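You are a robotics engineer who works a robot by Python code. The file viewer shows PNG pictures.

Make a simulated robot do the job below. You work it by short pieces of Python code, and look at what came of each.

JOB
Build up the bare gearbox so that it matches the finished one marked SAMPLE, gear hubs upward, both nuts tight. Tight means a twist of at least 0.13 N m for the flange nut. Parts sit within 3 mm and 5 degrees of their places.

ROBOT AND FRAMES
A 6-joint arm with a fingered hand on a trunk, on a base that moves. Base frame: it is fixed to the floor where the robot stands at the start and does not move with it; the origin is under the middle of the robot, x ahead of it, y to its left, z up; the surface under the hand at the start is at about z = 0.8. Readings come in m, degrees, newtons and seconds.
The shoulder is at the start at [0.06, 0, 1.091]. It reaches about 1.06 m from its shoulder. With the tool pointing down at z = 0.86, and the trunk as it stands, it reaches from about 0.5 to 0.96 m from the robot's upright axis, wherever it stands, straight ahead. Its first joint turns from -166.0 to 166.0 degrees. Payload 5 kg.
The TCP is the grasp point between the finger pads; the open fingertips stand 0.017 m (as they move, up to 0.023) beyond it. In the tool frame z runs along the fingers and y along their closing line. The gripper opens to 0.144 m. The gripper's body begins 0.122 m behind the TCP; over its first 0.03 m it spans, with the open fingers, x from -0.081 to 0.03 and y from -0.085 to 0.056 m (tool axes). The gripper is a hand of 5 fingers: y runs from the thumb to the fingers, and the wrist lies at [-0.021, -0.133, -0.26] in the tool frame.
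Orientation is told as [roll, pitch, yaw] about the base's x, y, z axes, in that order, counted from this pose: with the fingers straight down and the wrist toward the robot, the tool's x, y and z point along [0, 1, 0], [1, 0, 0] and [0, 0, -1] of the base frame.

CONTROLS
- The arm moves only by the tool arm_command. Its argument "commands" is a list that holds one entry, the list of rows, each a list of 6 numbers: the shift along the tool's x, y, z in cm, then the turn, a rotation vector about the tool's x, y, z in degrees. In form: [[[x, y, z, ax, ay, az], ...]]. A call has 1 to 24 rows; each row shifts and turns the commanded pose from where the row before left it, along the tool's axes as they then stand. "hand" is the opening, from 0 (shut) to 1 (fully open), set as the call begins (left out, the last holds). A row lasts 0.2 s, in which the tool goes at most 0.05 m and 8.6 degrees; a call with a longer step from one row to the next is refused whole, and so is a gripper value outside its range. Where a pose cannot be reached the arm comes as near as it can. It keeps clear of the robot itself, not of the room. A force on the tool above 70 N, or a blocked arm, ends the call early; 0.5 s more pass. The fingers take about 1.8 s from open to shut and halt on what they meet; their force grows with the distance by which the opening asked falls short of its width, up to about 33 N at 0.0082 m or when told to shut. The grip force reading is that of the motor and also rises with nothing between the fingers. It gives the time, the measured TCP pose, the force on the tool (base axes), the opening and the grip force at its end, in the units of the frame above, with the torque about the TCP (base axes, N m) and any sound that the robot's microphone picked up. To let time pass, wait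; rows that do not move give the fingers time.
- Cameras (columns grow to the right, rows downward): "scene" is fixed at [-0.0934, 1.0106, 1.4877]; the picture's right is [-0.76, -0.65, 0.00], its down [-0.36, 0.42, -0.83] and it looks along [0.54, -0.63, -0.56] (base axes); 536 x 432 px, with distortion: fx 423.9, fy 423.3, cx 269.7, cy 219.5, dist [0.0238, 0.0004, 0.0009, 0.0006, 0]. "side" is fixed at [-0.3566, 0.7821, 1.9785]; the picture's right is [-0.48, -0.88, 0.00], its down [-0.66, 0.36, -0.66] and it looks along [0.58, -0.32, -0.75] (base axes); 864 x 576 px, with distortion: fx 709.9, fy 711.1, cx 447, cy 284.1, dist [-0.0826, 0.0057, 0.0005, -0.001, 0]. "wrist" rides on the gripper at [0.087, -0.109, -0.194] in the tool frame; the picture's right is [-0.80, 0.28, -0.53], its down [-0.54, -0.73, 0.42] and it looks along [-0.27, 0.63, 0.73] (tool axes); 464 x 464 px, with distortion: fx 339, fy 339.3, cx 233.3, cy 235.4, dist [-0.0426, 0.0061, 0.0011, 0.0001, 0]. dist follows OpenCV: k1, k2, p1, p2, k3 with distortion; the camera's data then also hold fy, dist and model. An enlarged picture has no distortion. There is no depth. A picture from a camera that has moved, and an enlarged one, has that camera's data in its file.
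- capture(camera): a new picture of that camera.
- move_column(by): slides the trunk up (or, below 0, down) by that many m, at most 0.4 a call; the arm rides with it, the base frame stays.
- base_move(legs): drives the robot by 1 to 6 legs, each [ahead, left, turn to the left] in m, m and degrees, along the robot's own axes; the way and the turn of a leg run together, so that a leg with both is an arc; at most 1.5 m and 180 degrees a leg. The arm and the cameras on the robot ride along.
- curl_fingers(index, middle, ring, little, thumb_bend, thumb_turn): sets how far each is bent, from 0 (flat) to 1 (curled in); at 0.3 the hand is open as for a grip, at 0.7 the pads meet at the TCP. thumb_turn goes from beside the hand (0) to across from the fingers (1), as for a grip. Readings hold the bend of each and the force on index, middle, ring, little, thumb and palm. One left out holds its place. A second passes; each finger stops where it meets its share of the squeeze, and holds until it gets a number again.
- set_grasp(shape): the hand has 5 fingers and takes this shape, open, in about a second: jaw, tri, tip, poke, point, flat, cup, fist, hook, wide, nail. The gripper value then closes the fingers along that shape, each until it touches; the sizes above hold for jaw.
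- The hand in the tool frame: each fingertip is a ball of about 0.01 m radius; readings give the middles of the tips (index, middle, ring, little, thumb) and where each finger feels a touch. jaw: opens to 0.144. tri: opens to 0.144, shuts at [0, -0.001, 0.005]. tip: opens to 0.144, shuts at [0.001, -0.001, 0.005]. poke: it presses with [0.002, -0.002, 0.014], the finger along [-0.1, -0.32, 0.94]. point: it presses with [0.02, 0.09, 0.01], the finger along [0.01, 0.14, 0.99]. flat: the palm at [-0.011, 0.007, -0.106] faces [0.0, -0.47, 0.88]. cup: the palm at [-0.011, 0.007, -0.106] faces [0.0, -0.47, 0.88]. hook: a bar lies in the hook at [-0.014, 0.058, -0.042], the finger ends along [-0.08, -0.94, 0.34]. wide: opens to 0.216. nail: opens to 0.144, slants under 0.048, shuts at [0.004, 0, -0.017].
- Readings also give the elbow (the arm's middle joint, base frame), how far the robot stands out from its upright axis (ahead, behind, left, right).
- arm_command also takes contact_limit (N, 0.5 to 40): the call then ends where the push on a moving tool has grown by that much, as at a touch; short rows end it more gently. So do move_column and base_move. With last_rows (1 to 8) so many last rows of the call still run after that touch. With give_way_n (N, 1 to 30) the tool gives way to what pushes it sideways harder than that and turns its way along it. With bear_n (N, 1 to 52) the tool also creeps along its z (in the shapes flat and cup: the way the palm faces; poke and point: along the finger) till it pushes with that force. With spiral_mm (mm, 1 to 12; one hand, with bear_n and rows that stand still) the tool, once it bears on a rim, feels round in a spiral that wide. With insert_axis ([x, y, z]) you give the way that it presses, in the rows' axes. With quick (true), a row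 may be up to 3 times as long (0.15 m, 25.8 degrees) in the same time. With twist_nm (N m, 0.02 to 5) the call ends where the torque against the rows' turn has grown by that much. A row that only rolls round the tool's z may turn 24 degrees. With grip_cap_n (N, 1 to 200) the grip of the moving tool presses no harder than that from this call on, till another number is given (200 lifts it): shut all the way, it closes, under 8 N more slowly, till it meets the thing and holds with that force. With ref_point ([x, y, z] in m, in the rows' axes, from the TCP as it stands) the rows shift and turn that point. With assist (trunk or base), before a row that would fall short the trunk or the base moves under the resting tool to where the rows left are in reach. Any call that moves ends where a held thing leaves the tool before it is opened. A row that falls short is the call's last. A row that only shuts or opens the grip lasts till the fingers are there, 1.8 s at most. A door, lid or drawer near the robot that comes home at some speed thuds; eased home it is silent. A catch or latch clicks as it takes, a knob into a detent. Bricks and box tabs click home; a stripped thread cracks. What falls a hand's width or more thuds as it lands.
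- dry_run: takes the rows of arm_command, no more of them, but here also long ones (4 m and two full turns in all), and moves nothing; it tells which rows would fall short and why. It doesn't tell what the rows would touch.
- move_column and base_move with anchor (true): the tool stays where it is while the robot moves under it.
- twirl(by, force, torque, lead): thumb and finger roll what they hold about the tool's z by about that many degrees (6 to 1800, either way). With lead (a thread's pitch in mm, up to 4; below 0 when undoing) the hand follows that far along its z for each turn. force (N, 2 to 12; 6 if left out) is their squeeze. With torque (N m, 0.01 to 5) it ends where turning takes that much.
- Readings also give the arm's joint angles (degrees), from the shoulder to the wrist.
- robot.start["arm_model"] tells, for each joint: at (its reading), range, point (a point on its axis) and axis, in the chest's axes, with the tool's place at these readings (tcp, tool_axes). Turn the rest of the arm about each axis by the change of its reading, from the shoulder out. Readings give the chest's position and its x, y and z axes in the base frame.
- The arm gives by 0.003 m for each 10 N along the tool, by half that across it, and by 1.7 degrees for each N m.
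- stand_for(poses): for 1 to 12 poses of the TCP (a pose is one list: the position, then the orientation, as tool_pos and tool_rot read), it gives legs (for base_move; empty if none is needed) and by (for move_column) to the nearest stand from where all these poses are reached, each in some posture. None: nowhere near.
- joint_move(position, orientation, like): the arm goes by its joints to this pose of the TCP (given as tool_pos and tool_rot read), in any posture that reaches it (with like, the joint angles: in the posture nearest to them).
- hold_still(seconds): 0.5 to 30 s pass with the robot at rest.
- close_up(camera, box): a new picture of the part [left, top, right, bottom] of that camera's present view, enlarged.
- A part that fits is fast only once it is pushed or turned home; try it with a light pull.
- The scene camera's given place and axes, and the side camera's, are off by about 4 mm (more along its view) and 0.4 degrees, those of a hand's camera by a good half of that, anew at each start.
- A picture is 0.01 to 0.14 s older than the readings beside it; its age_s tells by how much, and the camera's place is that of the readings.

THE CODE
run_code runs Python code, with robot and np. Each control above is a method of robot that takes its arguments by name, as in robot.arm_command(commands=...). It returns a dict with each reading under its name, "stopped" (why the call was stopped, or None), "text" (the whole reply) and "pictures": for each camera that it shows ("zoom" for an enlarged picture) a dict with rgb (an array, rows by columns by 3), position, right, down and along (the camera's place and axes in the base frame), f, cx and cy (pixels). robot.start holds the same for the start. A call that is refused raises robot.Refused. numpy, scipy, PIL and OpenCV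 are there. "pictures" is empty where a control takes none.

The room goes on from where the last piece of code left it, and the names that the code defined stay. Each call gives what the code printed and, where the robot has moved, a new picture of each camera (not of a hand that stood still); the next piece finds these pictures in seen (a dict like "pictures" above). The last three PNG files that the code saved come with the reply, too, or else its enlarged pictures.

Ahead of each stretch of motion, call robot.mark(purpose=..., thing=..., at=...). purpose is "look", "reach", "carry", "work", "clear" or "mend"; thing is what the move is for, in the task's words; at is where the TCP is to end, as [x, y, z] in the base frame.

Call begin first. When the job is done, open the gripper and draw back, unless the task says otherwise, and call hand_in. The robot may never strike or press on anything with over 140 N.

Request:
begin()

```text
The code runs in /workdir/runs/start0.
clock: 0.0
tool_pos: [0.4652, 0.2923, 1.1745]
tool_rot: [0.0, 0.0, 0.1]
ft_force: [0.1, 0.4, -0.9]
moment: [-0.01, -0.03, -0.02]
gripper_width: 0.1436
gripper_force: 0.0
shape: jaw
bend: [0.3, 0.3, 0.3, 0.3, 0.3, 0.97]
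finger forces: [0.0, 0.1, 0.0, 0.1, 0.0, 0.0]
fingertips: [[0.0092, 0.0818, 0.0052], [-0.0156, 0.0826, 0.0053], [-0.0387, 0.0829, -0.0003], [-0.0611, 0.0796, -0.0264], [0.0006, -0.0828, 0.0033]]
joint angles: [-44.8, -11.0, 0.0, 108.0, -48.7, 68.8, 36.1]
elbow: [0.0375, -0.0208, 1.4467]
trunk travel left (down, up): [-0.5, 0.09]
robot x, y, heading: [0.0034, 0.0016, 0.0]
stands out: [0.573, 0.319, 0.398, 0.319]
chest position: [0.0005, 0.0015, 1.0914]
chest axes: [[1.0, 0.0, -0.0003], [0.0, 1.0, -0.001], [0.0003, 0.001, 1.0]]
at 0 s; pictures: scene, wrist, side
```

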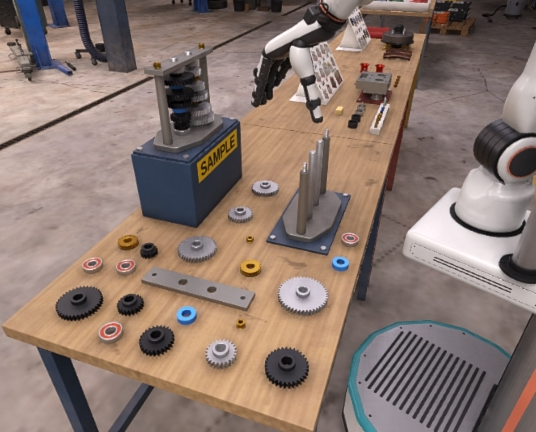

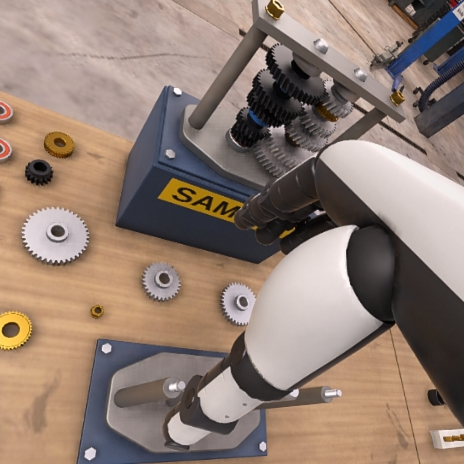

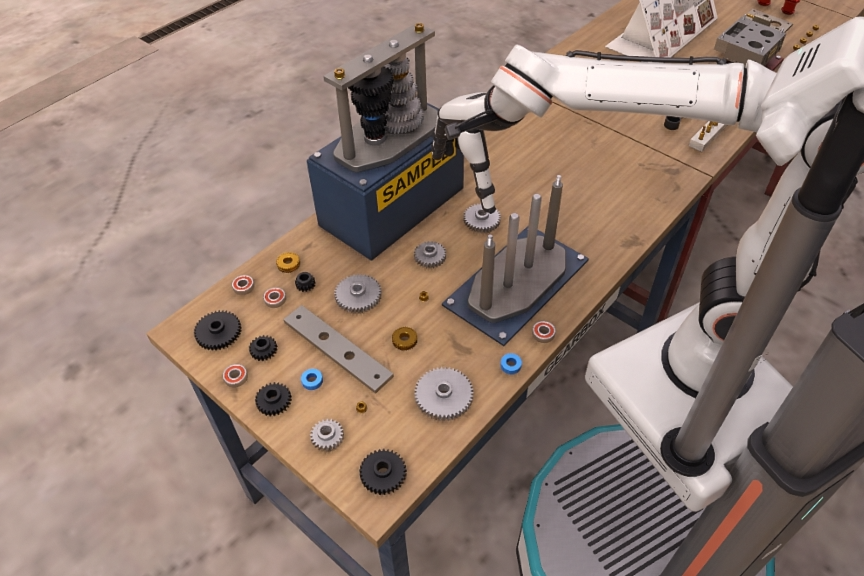

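```python
import json, os
from PIL import Image
print({k:(v if k not in ('pictures',) else list(v.keys())) for k,v in robot.start.items()})
for k,p in robot.start['pictures'].items():
    print(k,{a:(b if a!='rgb' else b.shape) for a,b in p.items()})
def save(pic,name,s=1):
    im=Image.fromarray(pic['rgb'] if isinstance(pic,dict) else pic)
    if s!=1: im=im.resize((int(im.width*s),int(im.height*s)),Image.LANCZOS)
    im.save(name)
def zoom(cam,box,name=None):
    r=robot.close_up(camera=cam,box=box)
    p=r['pictures']['zoom']
    if name: save(p,name)
    return p
z1=zoom('scene',[130,35,250,165],'z1.png')
z2=zoom('side',[305,15,455,180],'z2.png')
z3=zoom('wrist',[170,0,420,200],'z3.png')
print({a:(b if a!='rgb' else b.shape) for a,b in z1.items()})
```

```text
{'stopped': None, 'text': 'clock: 0.0\ntool_pos: [0.4652, 0.2923, 1.1745]\ntool_rot: [0.0, 0.0, 0.1]\nft_force: [0.1, 0.4, -0.9]\nmoment: [-0.01, -0.03, -0.02]\ngripper_width: 0.1436\ngripper_force: 0.0\nshape: jaw\nbend: [0.3, 0.3, 0.3, 0.3, 0.3, 0.97]\nfinger forces: [0.0, 0.1, 0.0, 0.1, 0.0, 0.0]\nfingertips: [[0.0092, 0.0818, 0.0052], [-0.0156, 0.0826, 0.0053], [-0.0387, 0.0829, -0.0003], [-0.0611, 0.0796, -0.0264], [0.0006, -0.0828, 0.0033]]\njoint angles: [-44.8, -11.0, 0.0, 108.0, -48.7, 68.8, 36.1]\nelbow: [0.0375, -0.0208, 1.4467]\ntrunk travel left (down, up): [-0.5, 0.09]\nrobot x, y, heading: [0.0034, 0.0016, 0.0]\nstands out: [0.573, 0.319, 0.398, 0.319]\nchest position: [0.0005, 0.0015, 1.0914]\nchest axes: [[1.0, 0.0, -0.0003], [0.0, 1.0, -0.001], [0.0003, 0.001, 1.0]]', 'clock': 0.0, 'tool_pos': [0.4652, 0.2923, 1.1745], 'tool_rot': [0.0, 0.0, 0.1], 'ft_force': [0.1, 0.4, -0.9], 'moment': [-0.01, -0.03, -0.02], 'gripper_width': 0.1436, 'gripper_force': 0.0, 'shape': 'jaw', 'bend': [0.3, 0.3, 0.3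, 0.3, 0.3, 0.97], 'finger forces': [0.0, 0.1, 0.0, 0.1, 0.0, 0.0], 'fingertips': [[0.0092, 0.0818, 0.0052], [-0.0156, 0.0826, 0.0053], [-0.0387, 0.0829, -0.0003], [-0.0611, 0.0796, -0.0264], [0.0006, -0.0828, 0.0033]], 'joint angles': [-44.8, -11.0, 0.0, 108.0, -48.7, 68.8, 36.1], 'elbow': [0.0375, -0.0208, 1.4467], 'trunk travel left (down, up)': [-0.5, 0.09], 'robot x, y, heading': [0.0034, 0.0016, 0.0], 'stands out': [0.573, 0.319, 0.398, 0.319], 'chest position': [0.0005, 0.0015, 1.0914], 'chest axes': [[1.0, 0.0, -0.0003], [0.0, 1.0, -0.001], [0.0003, 0.001, 1.0]], 'pictures': ['scene', 'wrist', 'side'], 'arm_model': {'at': [-44.83, -11.01, 0.0, 107.98, -48.67, 68.85, 36.11], 'range': [[-164.0, 164.0], [-84.0, 118.0], [0.0, 0.0], [2.0, 147.0], [-164.0, 164.0], [-164.0, 164.0], [-172.0, 172.0]], 'point': [[0.0597, -0.0009, -0.1714], [0.0597, -0.0011, 0.0003], [0.0453, -0.0155, 0.1044], [0.0389, -0.022, 0.3549], [0.1347, 0.0732, 0.378], [0.3311, 0.2685, 0.3444], [0.3732, 0.2686, 0.2885]], 'axis': [[0.0003, 0.001, -1.0], [-0.705, 0.7092, 0.0005], [0.0, 0.0, 0.0], [-0.705, 0.7092, 0.0005], [0.704, 0.6999, -0.1205], [-0.1068, 0.7006, -0.7055], [0.6017, 0.0013, -0.7987]], 'slides': [False, False, False, False, False, False, False], 'tcp': [0.4644, 0.2902, 0.0842], 'tool_axes': [[-0.0002, 1.0, 0.0015], [1.0, 0.0002, -0.0001], [-0.0001, 0.0015, -1.0]]}}
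scene {'position': array([-0.0934,  1.0106,  1.4877]), 'right': array([-0.7623, -0.6473,  0.    ]), 'down': array([-0.3598,  0.4237, -0.8313]), 'along': array([ 0.538 , -0.6336, -0.5559]), 'f': 423.9, 'cx': 269.7, 'cy': 219.5, 'fy': 423.3, 'dist': array([0.0238, 0.0004, 0.0009, 0.0006, 0.    ]), 'model': 'radial', 'age_s': 0.079, 'rgb': (432, 536, 3)}
wrist {'position': array([0.3566, 0.3793, 1.3685]), 'right': array([ 0.2843, -0.7967,  0.5334]), 'down': array([-0.7262, -0.5422, -0.4227]), 'along': array([ 0.6259, -0.2672, -0.7327]), 'f': 339.0, 'cx': 233.3, 'cy': 235.4, 'fy': 339.3, 'dist': array([-0.0426,  0.0061,  0.0011,  0.0001,  0.    ]), 'model': 'radial', 'age_s': 0.087, 'rgb': (464, 464, 3)}
side {'position': array([-0.3566,  0.7821,  1.9785]), 'right': array([-0.4828, -0.8757,  0.    ]), 'down': array([-0.6565,  0.3619, -0.6619]), 'along': array([ 0.5796, -0.3195, -0.7496]), 'f': 709.9, 'cx': 447.0, 'cy': 284.1, 'fy': 711.1, 'dist': array([-0.0826,  0.0057,  0.0005, -0.001 ,  0.    ]), 'model': 'radial', 'age_s': 0.088, 'rgb': (576, 864, 3)}
{'position': array([-0.0934,  1.0106,  1.4877]), 'right': array([-0.7623, -0.6473,  0.    ]), 'down': array([-0.3598,  0.4237, -0.8313]), 'along': array([ 0.538 , -0.6336, -0.5559]), 'f': 1418.6, 'cx': 534.1, 'cy': 616.1, 'age_s': 0.079, 'rgb': (434, 536, 3)}
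at 0 s; pictures: z1.png, z2.png, z3.png
```

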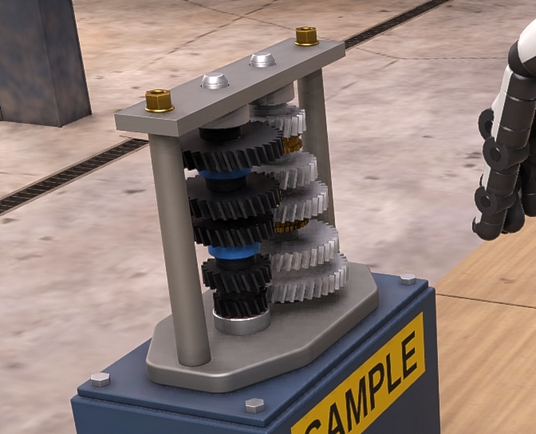

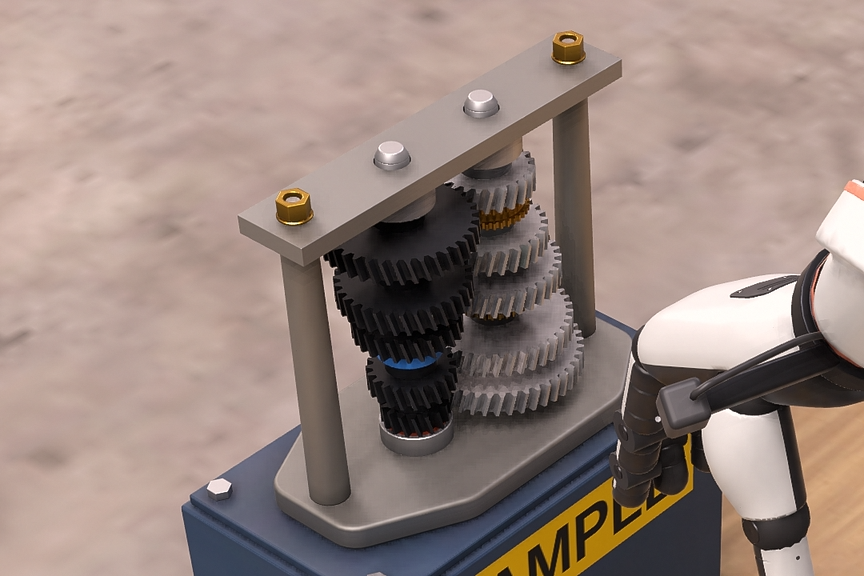

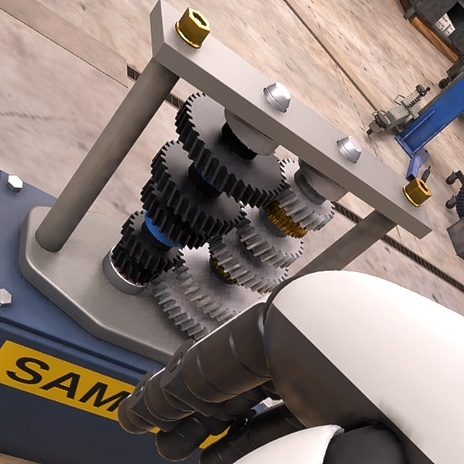

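```python
z1=zoom('scene',[160,60,225,140]); save(z1,'z1.png',2)
z2=zoom('side',[345,55,430,150]); save(z2,'z2.png',1.3)
z3=zoom('wrist',[225,35,350,180]); save(z3,'z3.png',2)
for z in (z1,z2,z3): print({a:(b if a!='rgb' else b.shape) for a,b in z.items()})
```

```text
{'position': array([-0.0934,  1.0106,  1.4877]), 'right': array([-0.7623, -0.6473,  0.    ]), 'down': array([-0.3598,  0.4237, -0.8313]), 'along': array([ 0.538 , -0.6336, -0.5559]), 'f': 2302.8, 'cx': 686.6, 'cy': 865.6, 'age_s': 0.079, 'rgb': (434, 536, 3)}
{'position': array([-0.3566,  0.7821,  1.9785]), 'right': array([-0.4828, -0.8757,  0.    ]), 'down': array([-0.6565,  0.3619, -0.6619]), 'along': array([ 0.5796, -0.3195, -0.7496]), 'f': 4223.0, 'cx': 788.7, 'cy': 1375.0, 'age_s': 0.088, 'rgb': (576, 864, 3)}
{'position': array([0.3566, 0.3793, 1.3685]), 'right': array([ 0.2843, -0.7967,  0.5334]), 'down': array([-0.7262, -0.5422, -0.4227]), 'along': array([ 0.6259, -0.2672, -0.7327]), 'f': 1054.4, 'cx': 59.8, 'cy': 636.2, 'age_s': 0.087, 'rgb': (464, 464, 3)}
at 0 s; pictures: z1.png, z2.png, z3.png
```

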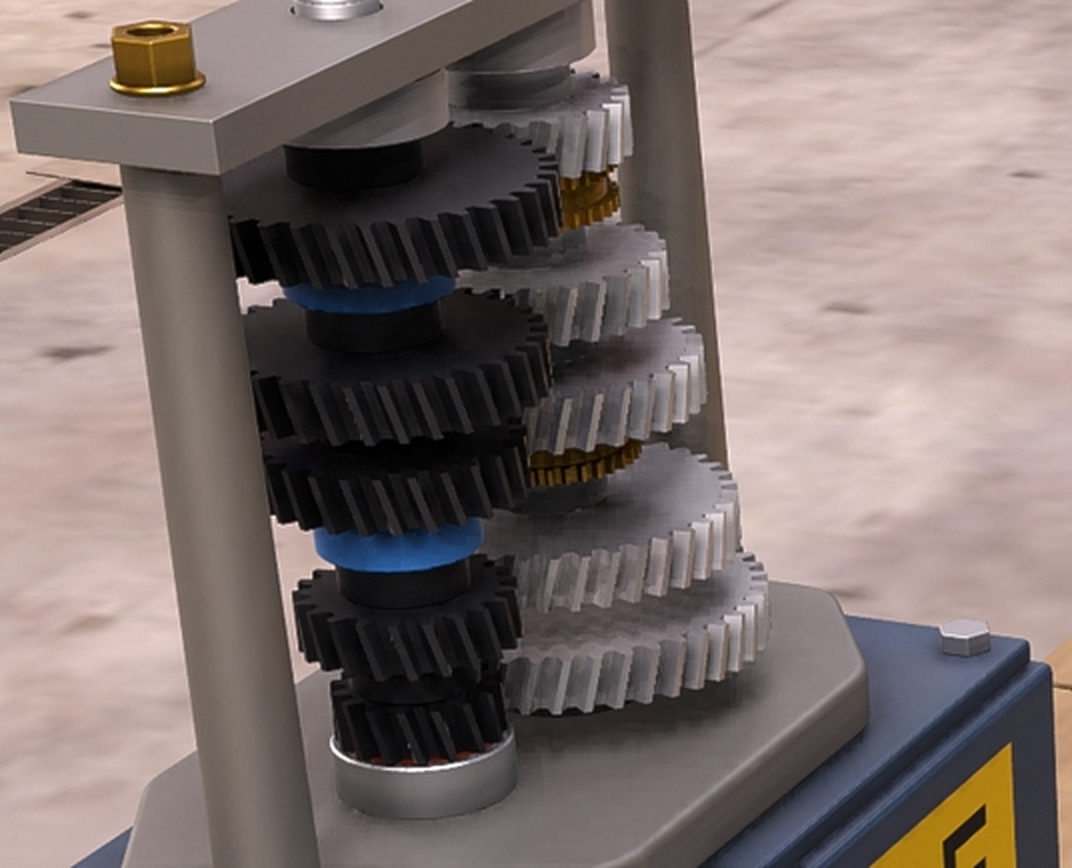

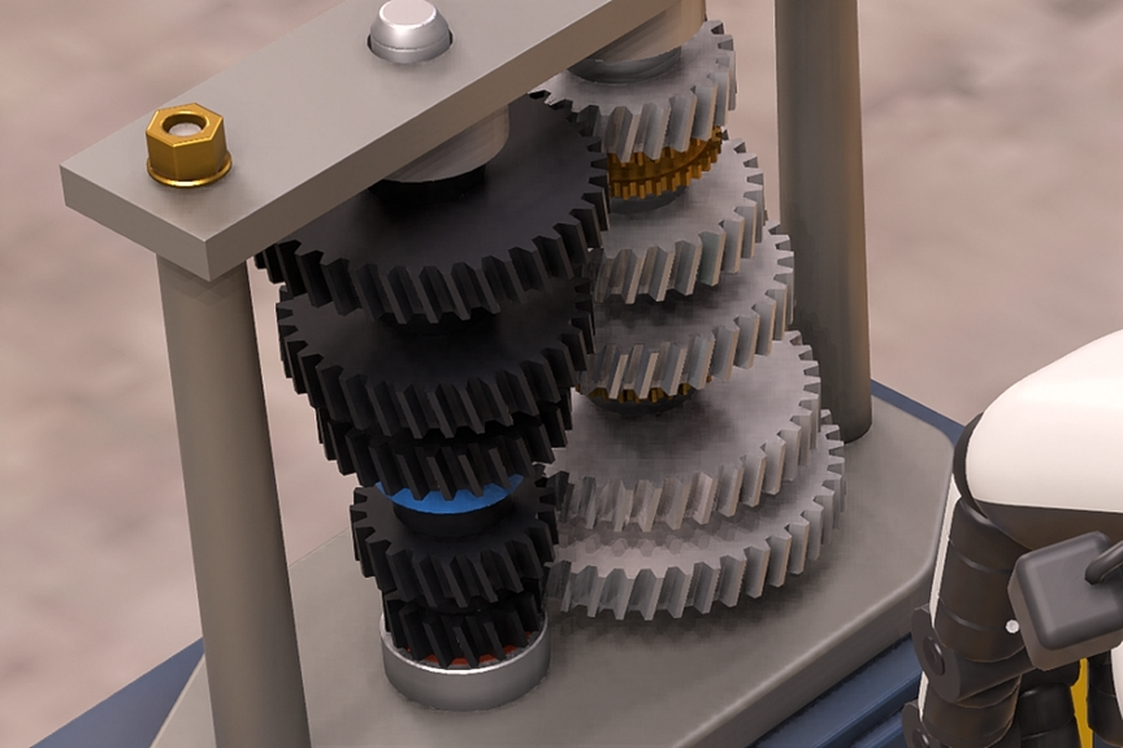

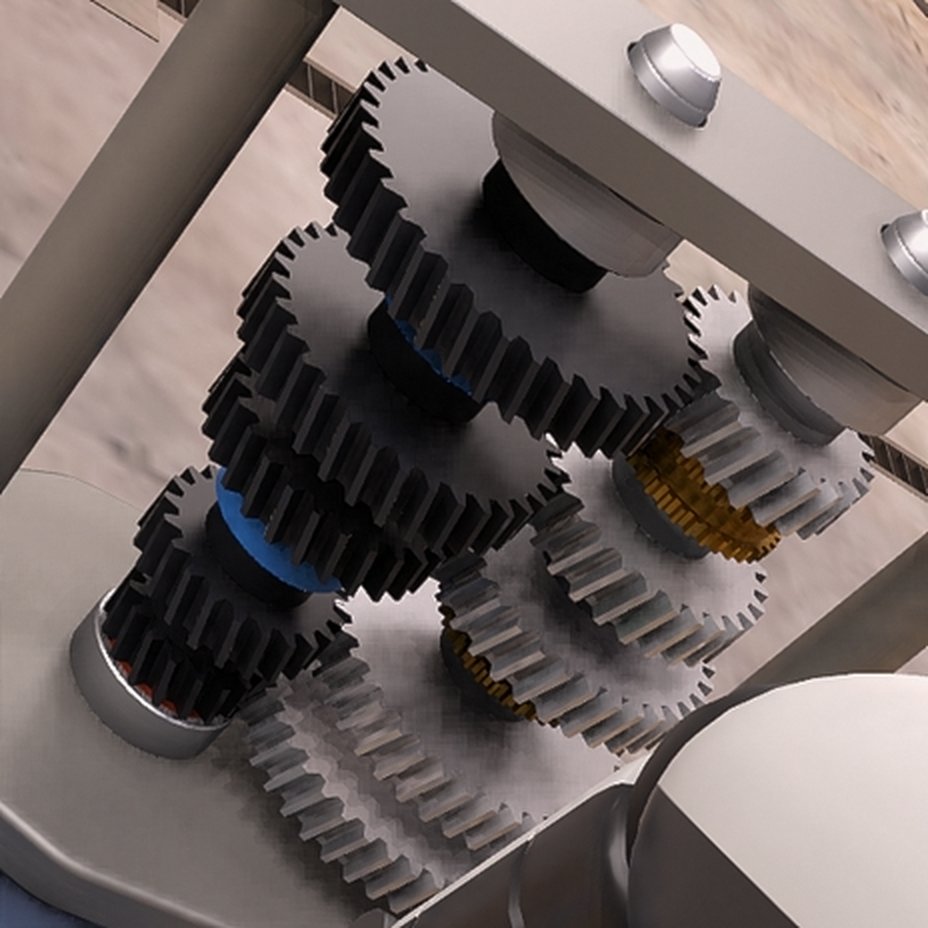

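```python
z1=zoom('side',[180,240,390,380]); save(z1,'z1.png',1.3)
z2=zoom('side',[240,360,450,500]); save(z2,'z2.png',1.3)
z3=zoom('side',[380,160,620,400]); save(z3,'z3.png',1.5)
```

```text
at 0 s; pictures: z1.png, z2.png, z3.png
```

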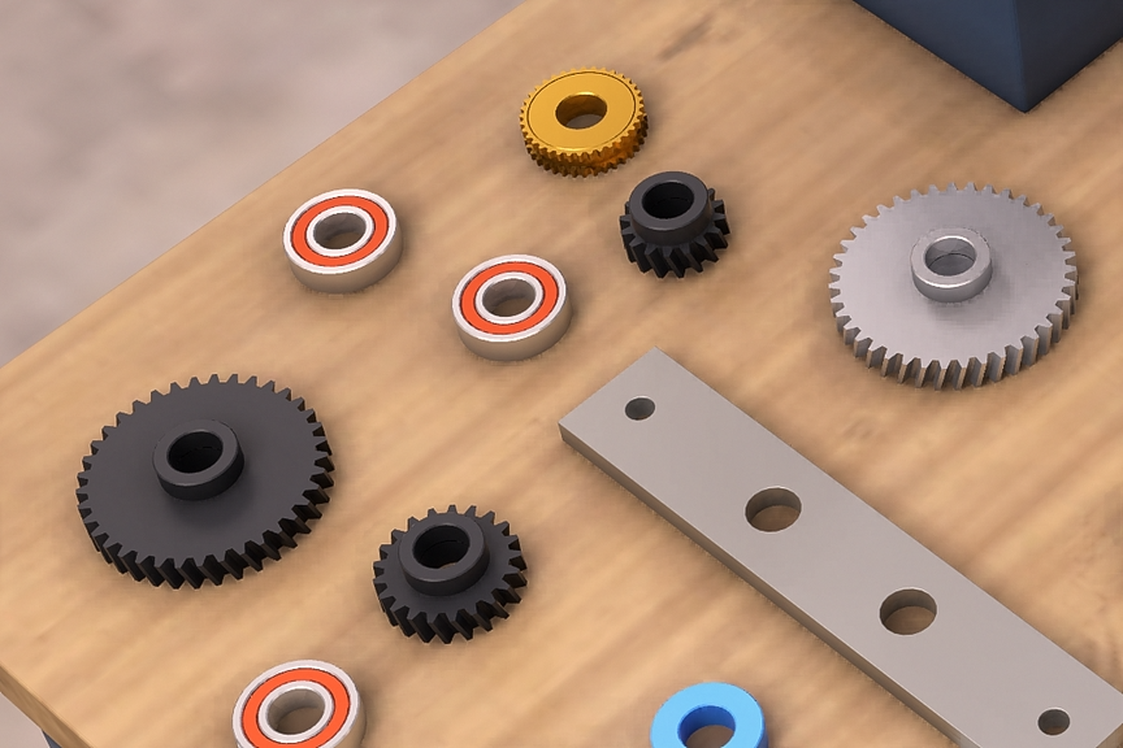

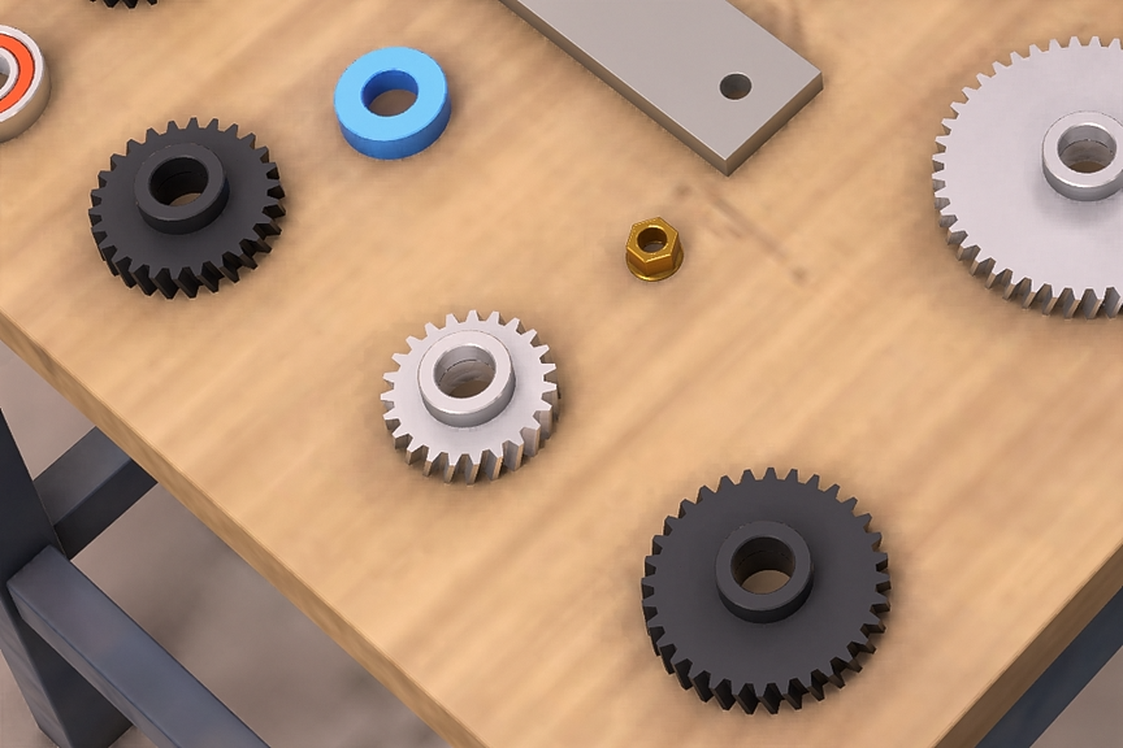

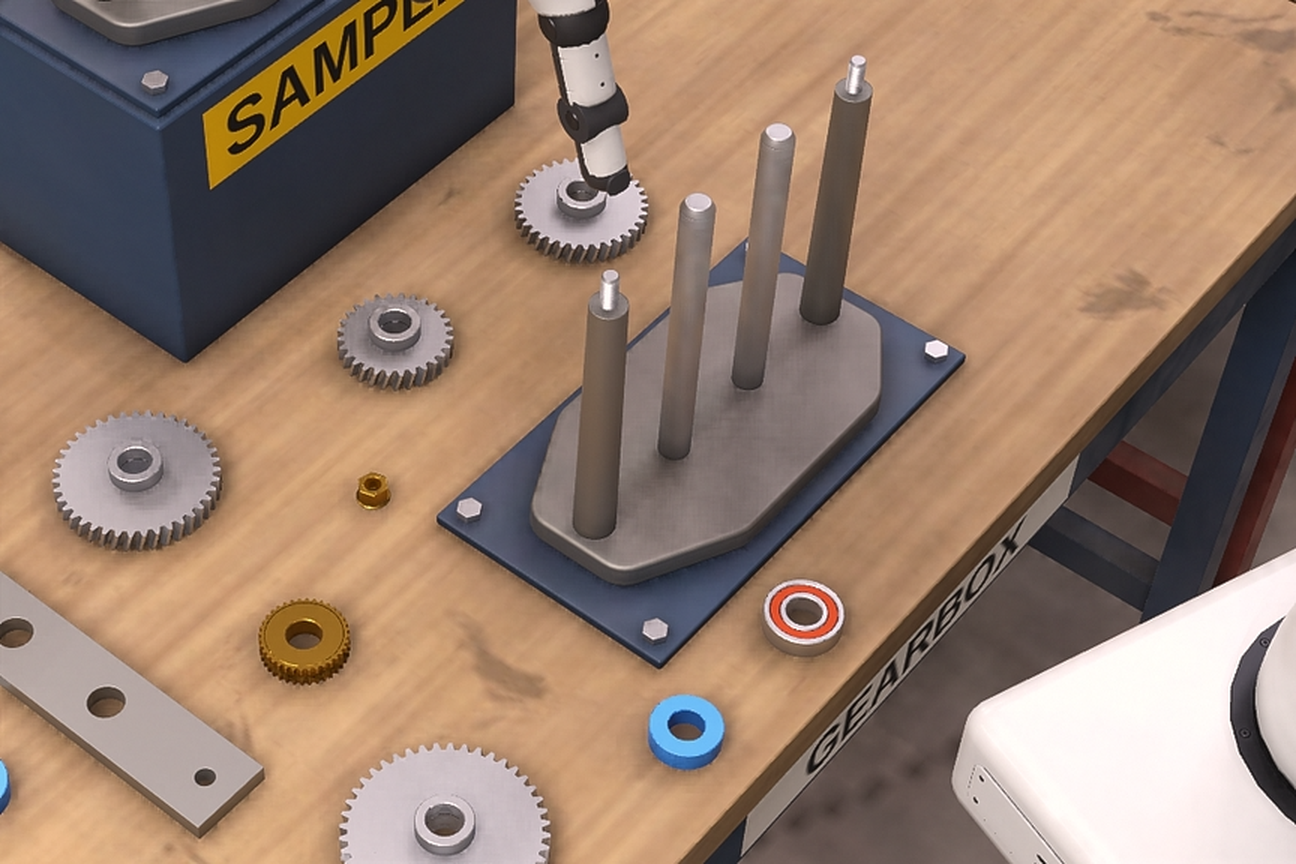

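```python
import cv2
from scipy.spatial.transform import Rotation as Rot
from scipy.optimize import least_squares
def camR(p): 
    R=np.array([p['right'],p['down'],p['along']],float)
    U,_,Vt=np.linalg.svd(R); return U@Vt
def Kd(p):
    K=np.array([[p['f'],0,p['cx']],[0,p.get('fy',p['f']),p['cy']],[0,0,1.]])
    return K,np.array(p.get('dist',np.zeros(5)),float)
def proj(p,P):
    P=np.atleast_2d(np.array(P,float)); Q=(P-p['position'])@camR(p).T
    K,d=Kd(p); x=Q[:,0]/Q[:,2]; y=Q[:,1]/Q[:,2]; r2=x*x+y*y
    g=1+d[0]*r2+d[1]*r2*r2+d[4]*r2**3
    xd=x*g+2*d[2]*x*y+d[3]*(r2+2*x*x); yd=y*g+d[2]*(r2+2*y*y)+2*d[3]*x*y
    return np.stack([K[0,0]*xd+K[0,2],K[1,1]*yd+K[1,2]],1)
def ray(p,u,v):
    K,d=Kd(p); n=cv2.undistortPoints(np.array([[[u,v]]],float),K,d)[0,0]
    r=np.array([n[0],n[1],1.])@camR(p); return r/np.linalg.norm(r)
def onz(p,u,v,z):
    r=ray(p,u,v); o=np.array(p['position']); return o+r*(z-o[2])/r[2]
def tri(obs):
    A=np.zeros((3,3));b=np.zeros(3)
    for p,u,v in obs:
        r=ray(p,u,v); M=np.eye(3)-np.outer(r,r); A+=M; b+=M@p['position']
    X=np.linalg.solve(A,b)
    res=[np.linalg.norm(np.cross(X-p['position'],ray(p,u,v))) for p,u,v in obs]
    return X,np.array(res)
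S=robot.start['pictures']
px={ # side, scene
'bear1':((243,283),(92,264)),'bear2':((274,295),(126,265)),'bear3':((234,373),(110,331)),'bear4':((544,329),(350,238)),
'brass1':((288,261),(128,241)),'brass2':((404,337),(250,267)),'blue1':((312,377),(186,314)),'blue2':((511,362),(340,262)),
'K1':((304,277),(149,246)),'K2':((263,344),(130,299)),'K3':((273,394),(156,335)),'K4':((383,467),(287,360)),'K5':((217,326),(79,297)),
'S1':((443,388),(302,289)),'S2':((357,288),(197,243)),'S3':((482,213),(265,184)),'S4':((430,250),(240,211)),'S5':((326,430),(221,349)),
'nut1':((361,405),(241,322)),'nut2':((423,294),(250,238)),
'postL':((489,237),(304,165)),'shA':((513,215),(313,152)),'shB':((536,196),(320,141)),'postR':((558,177),(327,131))}
P0={}
for k,(a,b) in px.items():
    X,r=tri([(S['side'],*a),(S['scene'],*b)]); P0[k]=X; print(k,X.round(4),r.round(4))
```

```text
bear1 [0.7597 0.6783 0.8181] [0.0001 0.0001]
bear2 [0.6876 0.6303 0.8237] [0.0009 0.0009]
bear3 [0.5366 0.7692 0.8204] [0.0005 0.0005]
bear4 [0.339  0.1679 0.8114] [0.0004 0.0004]
brass1 [0.7722 0.5678 0.8196] [0.0005 0.0005]
brass2 [0.4606 0.4326 0.813 ] [0.0001 0.0001]
blue1 [0.4595 0.636  0.8135] [0.0003 0.0003]
blue2 [0.3028 0.2727 0.8118] [0.0009 0.0009]
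K1 [0.6934 0.5568 0.836 ] [0.0011 0.0011]
K2 [0.5683 0.6962 0.8335] [0.0012 0.0012]
K3 [0.4506 0.7183 0.8263] [0.0007 0.0007]
K4 [0.2123 0.5987 0.8283] [0.0021 0.0021]
K5 [0.6543 0.765  0.8373] [0.0006 0.0006]
S1 [0.3063 0.4262 0.8276] [0.0015 0.0015]
S2 [0.6115 0.4684 0.8339] [0.0002 0.0002]
S3 [0.6921 0.1088 0.8254] [0. 0.]
S4 [0.647  0.2728 0.8212] [0.0002 0.0002]
S5 [0.3287 0.6586 0.8257] [0.0002 0.0002]
nut1 [0.3526 0.578  0.8162] [0. 0.]
nut2 [0.5423 0.345  0.8143] [0.0011 0.0011]
postL [0.4451 0.2485 1.026 ] [0.0006 0.0006]
shA [0.4705 0.1775 1.0288] [0.002 0.002]
shB [0.4978 0.1057 1.0273] [0.0012 0.0012]
postR [0.5252 0.0321 1.0264] [0.0018 0.0018]
at 0 s; pictures: none, as the robot has not moved
```

```python
def zoom_at(cam,P,half=0.05,ref=None,minpx=None):
    p=ref if ref is not None else S[cam]
    c=proj(p,P)[0]; d=(np.array(P)-p['position'])@np.array(p['along'])
    h=max(half*p['f']/d,4); H,W=p['rgb'].shape[:2]
    hh=max(h,H/12); hw=hh*W/H
    l,t=c[0]-hw,c[1]-hh
    l=min(max(l,0),W-2*hw); t=min(max(t,0),H-2*hh)
    return zoom(cam,[int(round(l)),int(round(t)),int(round(l+2*hw)),int(round(t+2*hh))])
def rectify(p,C,z,half=0.05,n=400):
    # top view: picture right = -y, picture up = +x
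    g=(np.arange(n)-(n-1)/2)*(2*half/n)
    U,V=np.meshgrid(g,g)
    P=np.stack([C[0]-V,C[1]-U,np.full_like(U,z)],-1).reshape(-1,3)
    uv=proj(p,P).reshape(n,n,2).astype(np.float32)
    return cv2.remap(p['rgb'],uv[...,0],uv[...,1],cv2.INTER_CUBIC)
Z0={}
for k in P0:
    for cam in ('side','scene'):
        Z0[k,cam]=zoom_at(cam,P0[k],0.055)
def sheet(ims,cols,name,labels=None):
    h=max(i.shape[0] for i in ims); w=max(i.shape[1] for i in ims)
    rows=(len(ims)+cols-1)//cols
    out=np.zeros((rows*h,cols*w,3),np.uint8)
    for i,im in enumerate(ims):
        im=np.ascontiguousarray(im).copy()
        if labels: cv2.putText(im,labels[i],(4,16),cv2.FONT_HERSHEY_SIMPLEX,0.5,(255,0,255),1,cv2.LINE_AA)
        out[(i//cols)*h:(i//cols)*h+im.shape[0],(i%cols)*w:(i%cols)*w+im.shape[1]]=im
    save(out,name)
ks=['K1','K2','K3','K4','K5','S1','S2','S3','S4','S5']
sheet([rectify(Z0[k,'side'],P0[k],P0[k][2],0.06,300) for k in ks],5,'z1.png',ks)
sheet([rectify(Z0[k,'scene'],P0[k],P0[k][2],0.06,300) for k in ks],5,'z2.png',ks)
ks=['bear1','bear2','bear3','bear4','brass1','brass2','blue1','blue2','nut1','nut2']
sheet([rectify(Z0[k,c],P0[k],P0[k][2],0.03,300) for c in ('side','scene') for k in ks],5,'z3.png',ks*2)
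```

```text
at 0 s; pictures: z1.png, z2.png, z3.png
```

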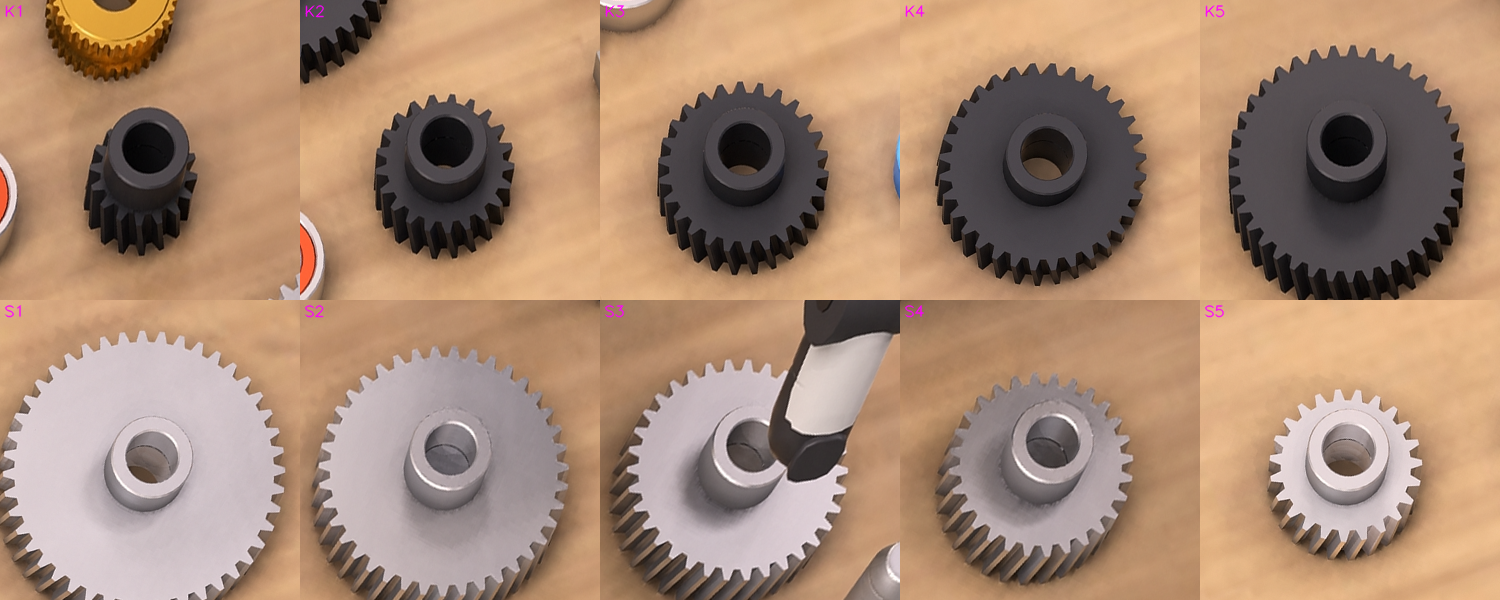

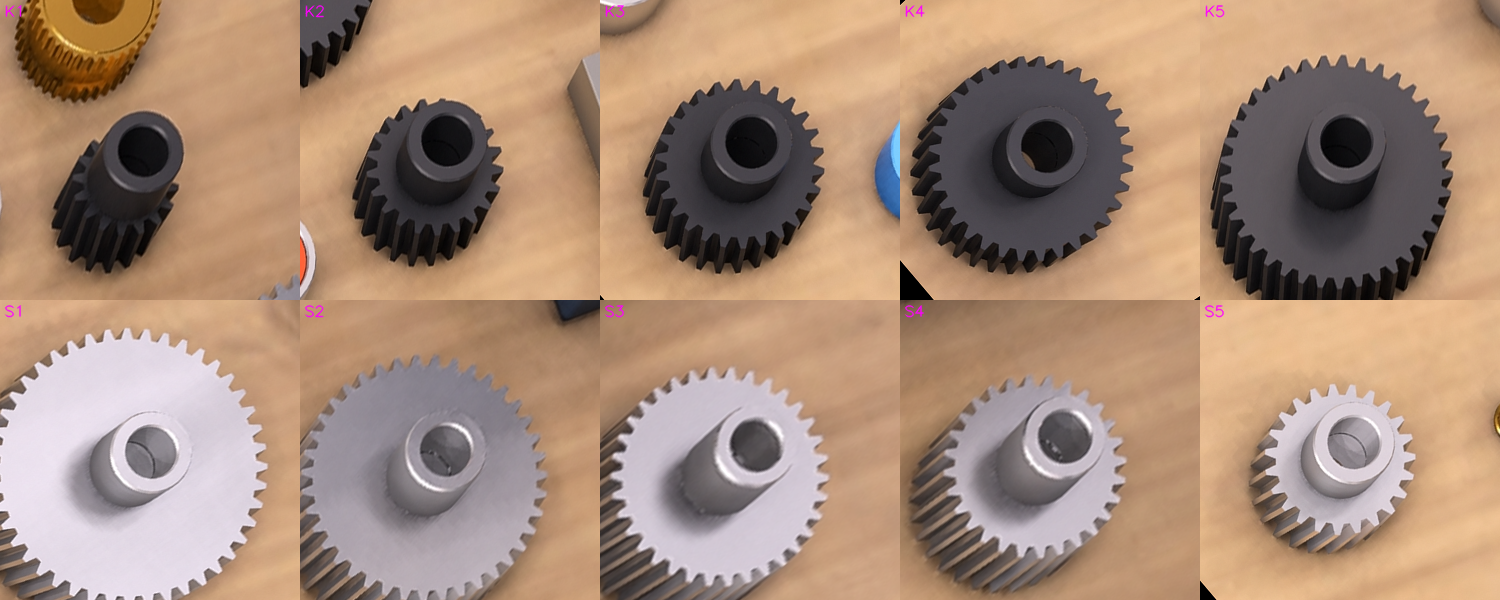

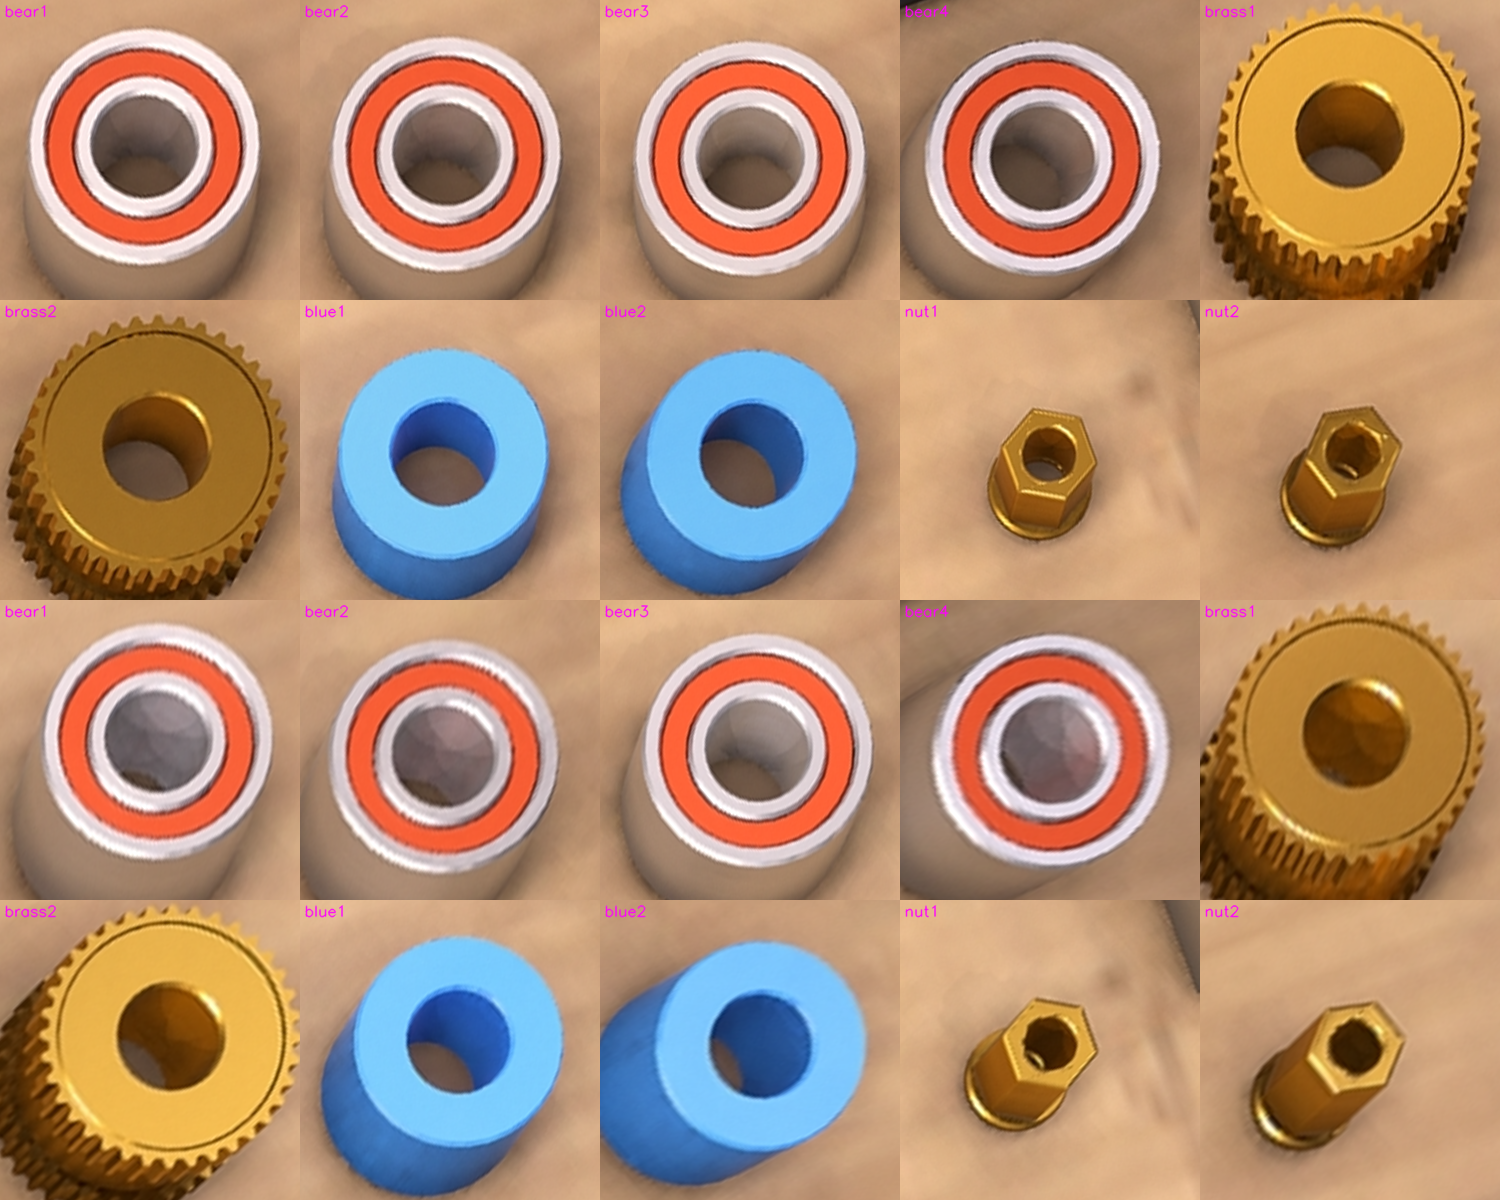

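```python
from scipy.optimize import minimize
from scipy.ndimage import map_coordinates, gaussian_filter
def prep(p,sig=0.8):
    if '_g' not in p:
        im=p['rgb'].astype(np.float32); im=np.sqrt(im+4)
        p['_g']=cv2.GaussianBlur(im,(0,0),sig)
    return p['_g']
def polar(p,C,z,rs,th):
    P=np.stack([C[0]+np.outer(np.cos(th),rs),C[1]+np.outer(np.sin(th),rs),np.full((len(th),len(rs)),z)],-1)
    uv=proj(p,P.reshape(-1,3)).reshape(len(th),len(rs),2).astype(np.float32)
    g=prep(p)
    return np.stack([map_coordinates(g[...,c],[uv[...,1],uv[...,0]],order=1,mode='nearest') for c in range(3)],-1)
def symfit(p,C,z,r0,r1,search=0.003,th=None,step=0.00025):
    rs=np.arange(r0,r1,step); th=np.linspace(0,2*np.pi,72,endpoint=False) if th is None else th
    def sc(c):
        I=polar(p,c,z,rs,th); G=np.linalg.norm(np.diff(I,axis=1),axis=2)
        G=np.sqrt(G+0.02)
        m=G.mean(0); return -np.sum((m-m.mean())**2)
    g=np.arange(-search,search+1e-9,0.0006)
    best=min(((sc((C[0]+a,C[1]+b)),a,b) for a in g for b in g))
    x0=np.array([C[0]+best[1],C[1]+best[2]])
    r=minimize(lambda x:sc(x/1000),x0*1000,method='Nelder-Mead',options=dict(xatol=0.01,fatol=1e-6,initial_simplex=x0*1000+np.array([[0,0],[.3,0],[0,.3]])))
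    c=r.x/1000; I=polar(p,c,z,rs,th); G=np.sqrt(np.linalg.norm(np.diff(I,axis=1),axis=2)).mean(0)
    pk=[round((rs[i]+step/2)*1000,1) for i in range(1,len(G)-1) if G[i]>G[i-1] and G[i]>=G[i+1] and G[i]>G.mean()+0.5*G.std()]
    return np.array([c[0],c[1],z]),-r.fun,pk
def rr(k):
    if k.startswith('bear'): return 0.009,0.025
    if k.startswith('brass'): return 0.009,0.0245
    if k.startswith('blue'): return 0.009,0.023
    if k.startswith('nut'): return 0.003,0.0072
    if k.startswith('sh'): return 0.004,0.0082
    if k.startswith('post'): return 0.002,0.0045
    return 0.009,0.0175
F0={}
for k in P0:
    for cam in ('side','scene'):
        c,s,pk=symfit(Z0[k,cam],P0[k],P0[k][2],*rr(k),search=0.0042); F0[k,cam]=c
    X,r=tri([(Z0[k,c],*proj(Z0[k,c],F0[k,c])[0]) for c in ('side','scene')])
    print(k,X.round(4),r.round(4),pk)
def drawc(p,C,z,half,n,cs):
    im=rectify(p,C,z,half,n).copy(); s=n/(2*half)
    for c,r in cs:
        u=(n-1)/2-(c[1]-C[1])*s; v=(n-1)/2-(c[0]-C[0])*s
        cv2.circle(im,(int(u*16),int(v*16)),int(r*s*16),(0,255,0),1,cv2.LINE_AA,4)
    return im
for j,cam in enumerate(('side','scene')):
    sheet([drawc(Z0[k,cam],F0[k,cam],F0[k,cam][2],0.025 if rr(k)[1]>0.01 else 0.0125,220,[(F0[k,cam],0.0105 if rr(k)[1]>0.01 else 0.005),(F0[k,cam],0.0003)]) for k in P0],6,f'z{j+1}.png',list(P0))
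```

```text
bear1 [0.7545 0.6798 0.8239] [0.0003 0.0003] [np.float64(10.4), np.float64(13.6), np.float64(19.9), np.float64(22.9)]
bear2 [0.6878 0.631  0.8224] [0.0001 0.0001] [np.float64(10.4), np.float64(13.6), np.float64(19.6), np.float64(22.9)]
bear3 [0.5317 0.7694 0.825 ] [0.0003 0.0003] [np.float64(10.4), np.float64(13.6), np.float64(19.6), np.float64(22.9)]
bear4 [0.3369 0.1701 0.8131] [0.0005 0.0005] [np.float64(10.6), np.float64(13.6), np.float64(19.9), np.float64(23.1)]
brass1 [0.7727 0.5682 0.8221] [0.0003 0.0003] [np.float64(10.9), np.float64(21.9), np.float64(23.1)]
brass2 [0.4588 0.4326 0.8176] [0.0006 0.0006] [np.float64(10.9), np.float64(22.1), np.float64(23.1)]
blue1 [0.4545 0.6383 0.8207] [0.0006 0.0006] [np.float64(10.4), np.float64(20.9)]
blue2 [0.3016 0.2729 0.8137] [0.0008 0.0008] [np.float64(10.4), np.float64(21.1)]
K1 [0.6979 0.5566 0.8318] [0.0001 0.0001] [np.float64(10.1), np.float64(16.1)]
K2 [0.5711 0.6976 0.8341] [0.0002 0.0002] [np.float64(10.1), np.float64(16.4)]
K3 [0.4466 0.7209 0.8336] [0.0007 0.0007] [np.float64(10.4), np.float64(16.4)]
K4 [0.2127 0.5996 0.827 ] [0.0013 0.0013] [np.float64(10.4), np.float64(16.4)]
K5 [0.6587 0.7662 0.8362] [0.0001 0.0001] [np.float64(10.1)]
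S1 [0.3052 0.4248 0.8261] [0.0009 0.0009] [np.float64(10.4), np.float64(15.9), np.float64(16.4)]
S2 [0.6149 0.4671 0.8302] [0.0001 0.0001] [np.float64(10.1), np.float64(16.4)]
S3 [0.692  0.1086 0.8271] [0.0001 0.0001] [np.float64(10.4)]
S4 [0.6465 0.2731 0.8243] [0.0007 0.0007] [np.float64(13.6)]
S5 [0.3273 0.6597 0.8302] [0.0011 0.0011] [np.float64(10.4), np.float64(15.9), np.float64(16.6)]
nut1 [0.3528 0.5782 0.8161] [0.0009 0.0009] [np.float64(5.4)]
nut2 [0.5415 0.3448 0.8151] [0.0003 0.0003] [np.float64(5.4)]
postL [0.4449 0.2461 1.0275] [0.0008 0.0008] [np.float64(2.4)]
shA [0.4699 0.1759 1.0291] [0.0001 0.0001] [np.float64(6.6)]
shB [0.4967 0.1052 1.0286] [0.0002 0.0002] [np.float64(6.9)]
postR [0.5243 0.0301 1.0276] [0.0027 0.0027] []
at 0 s; pictures: z1.png, z2.png
```

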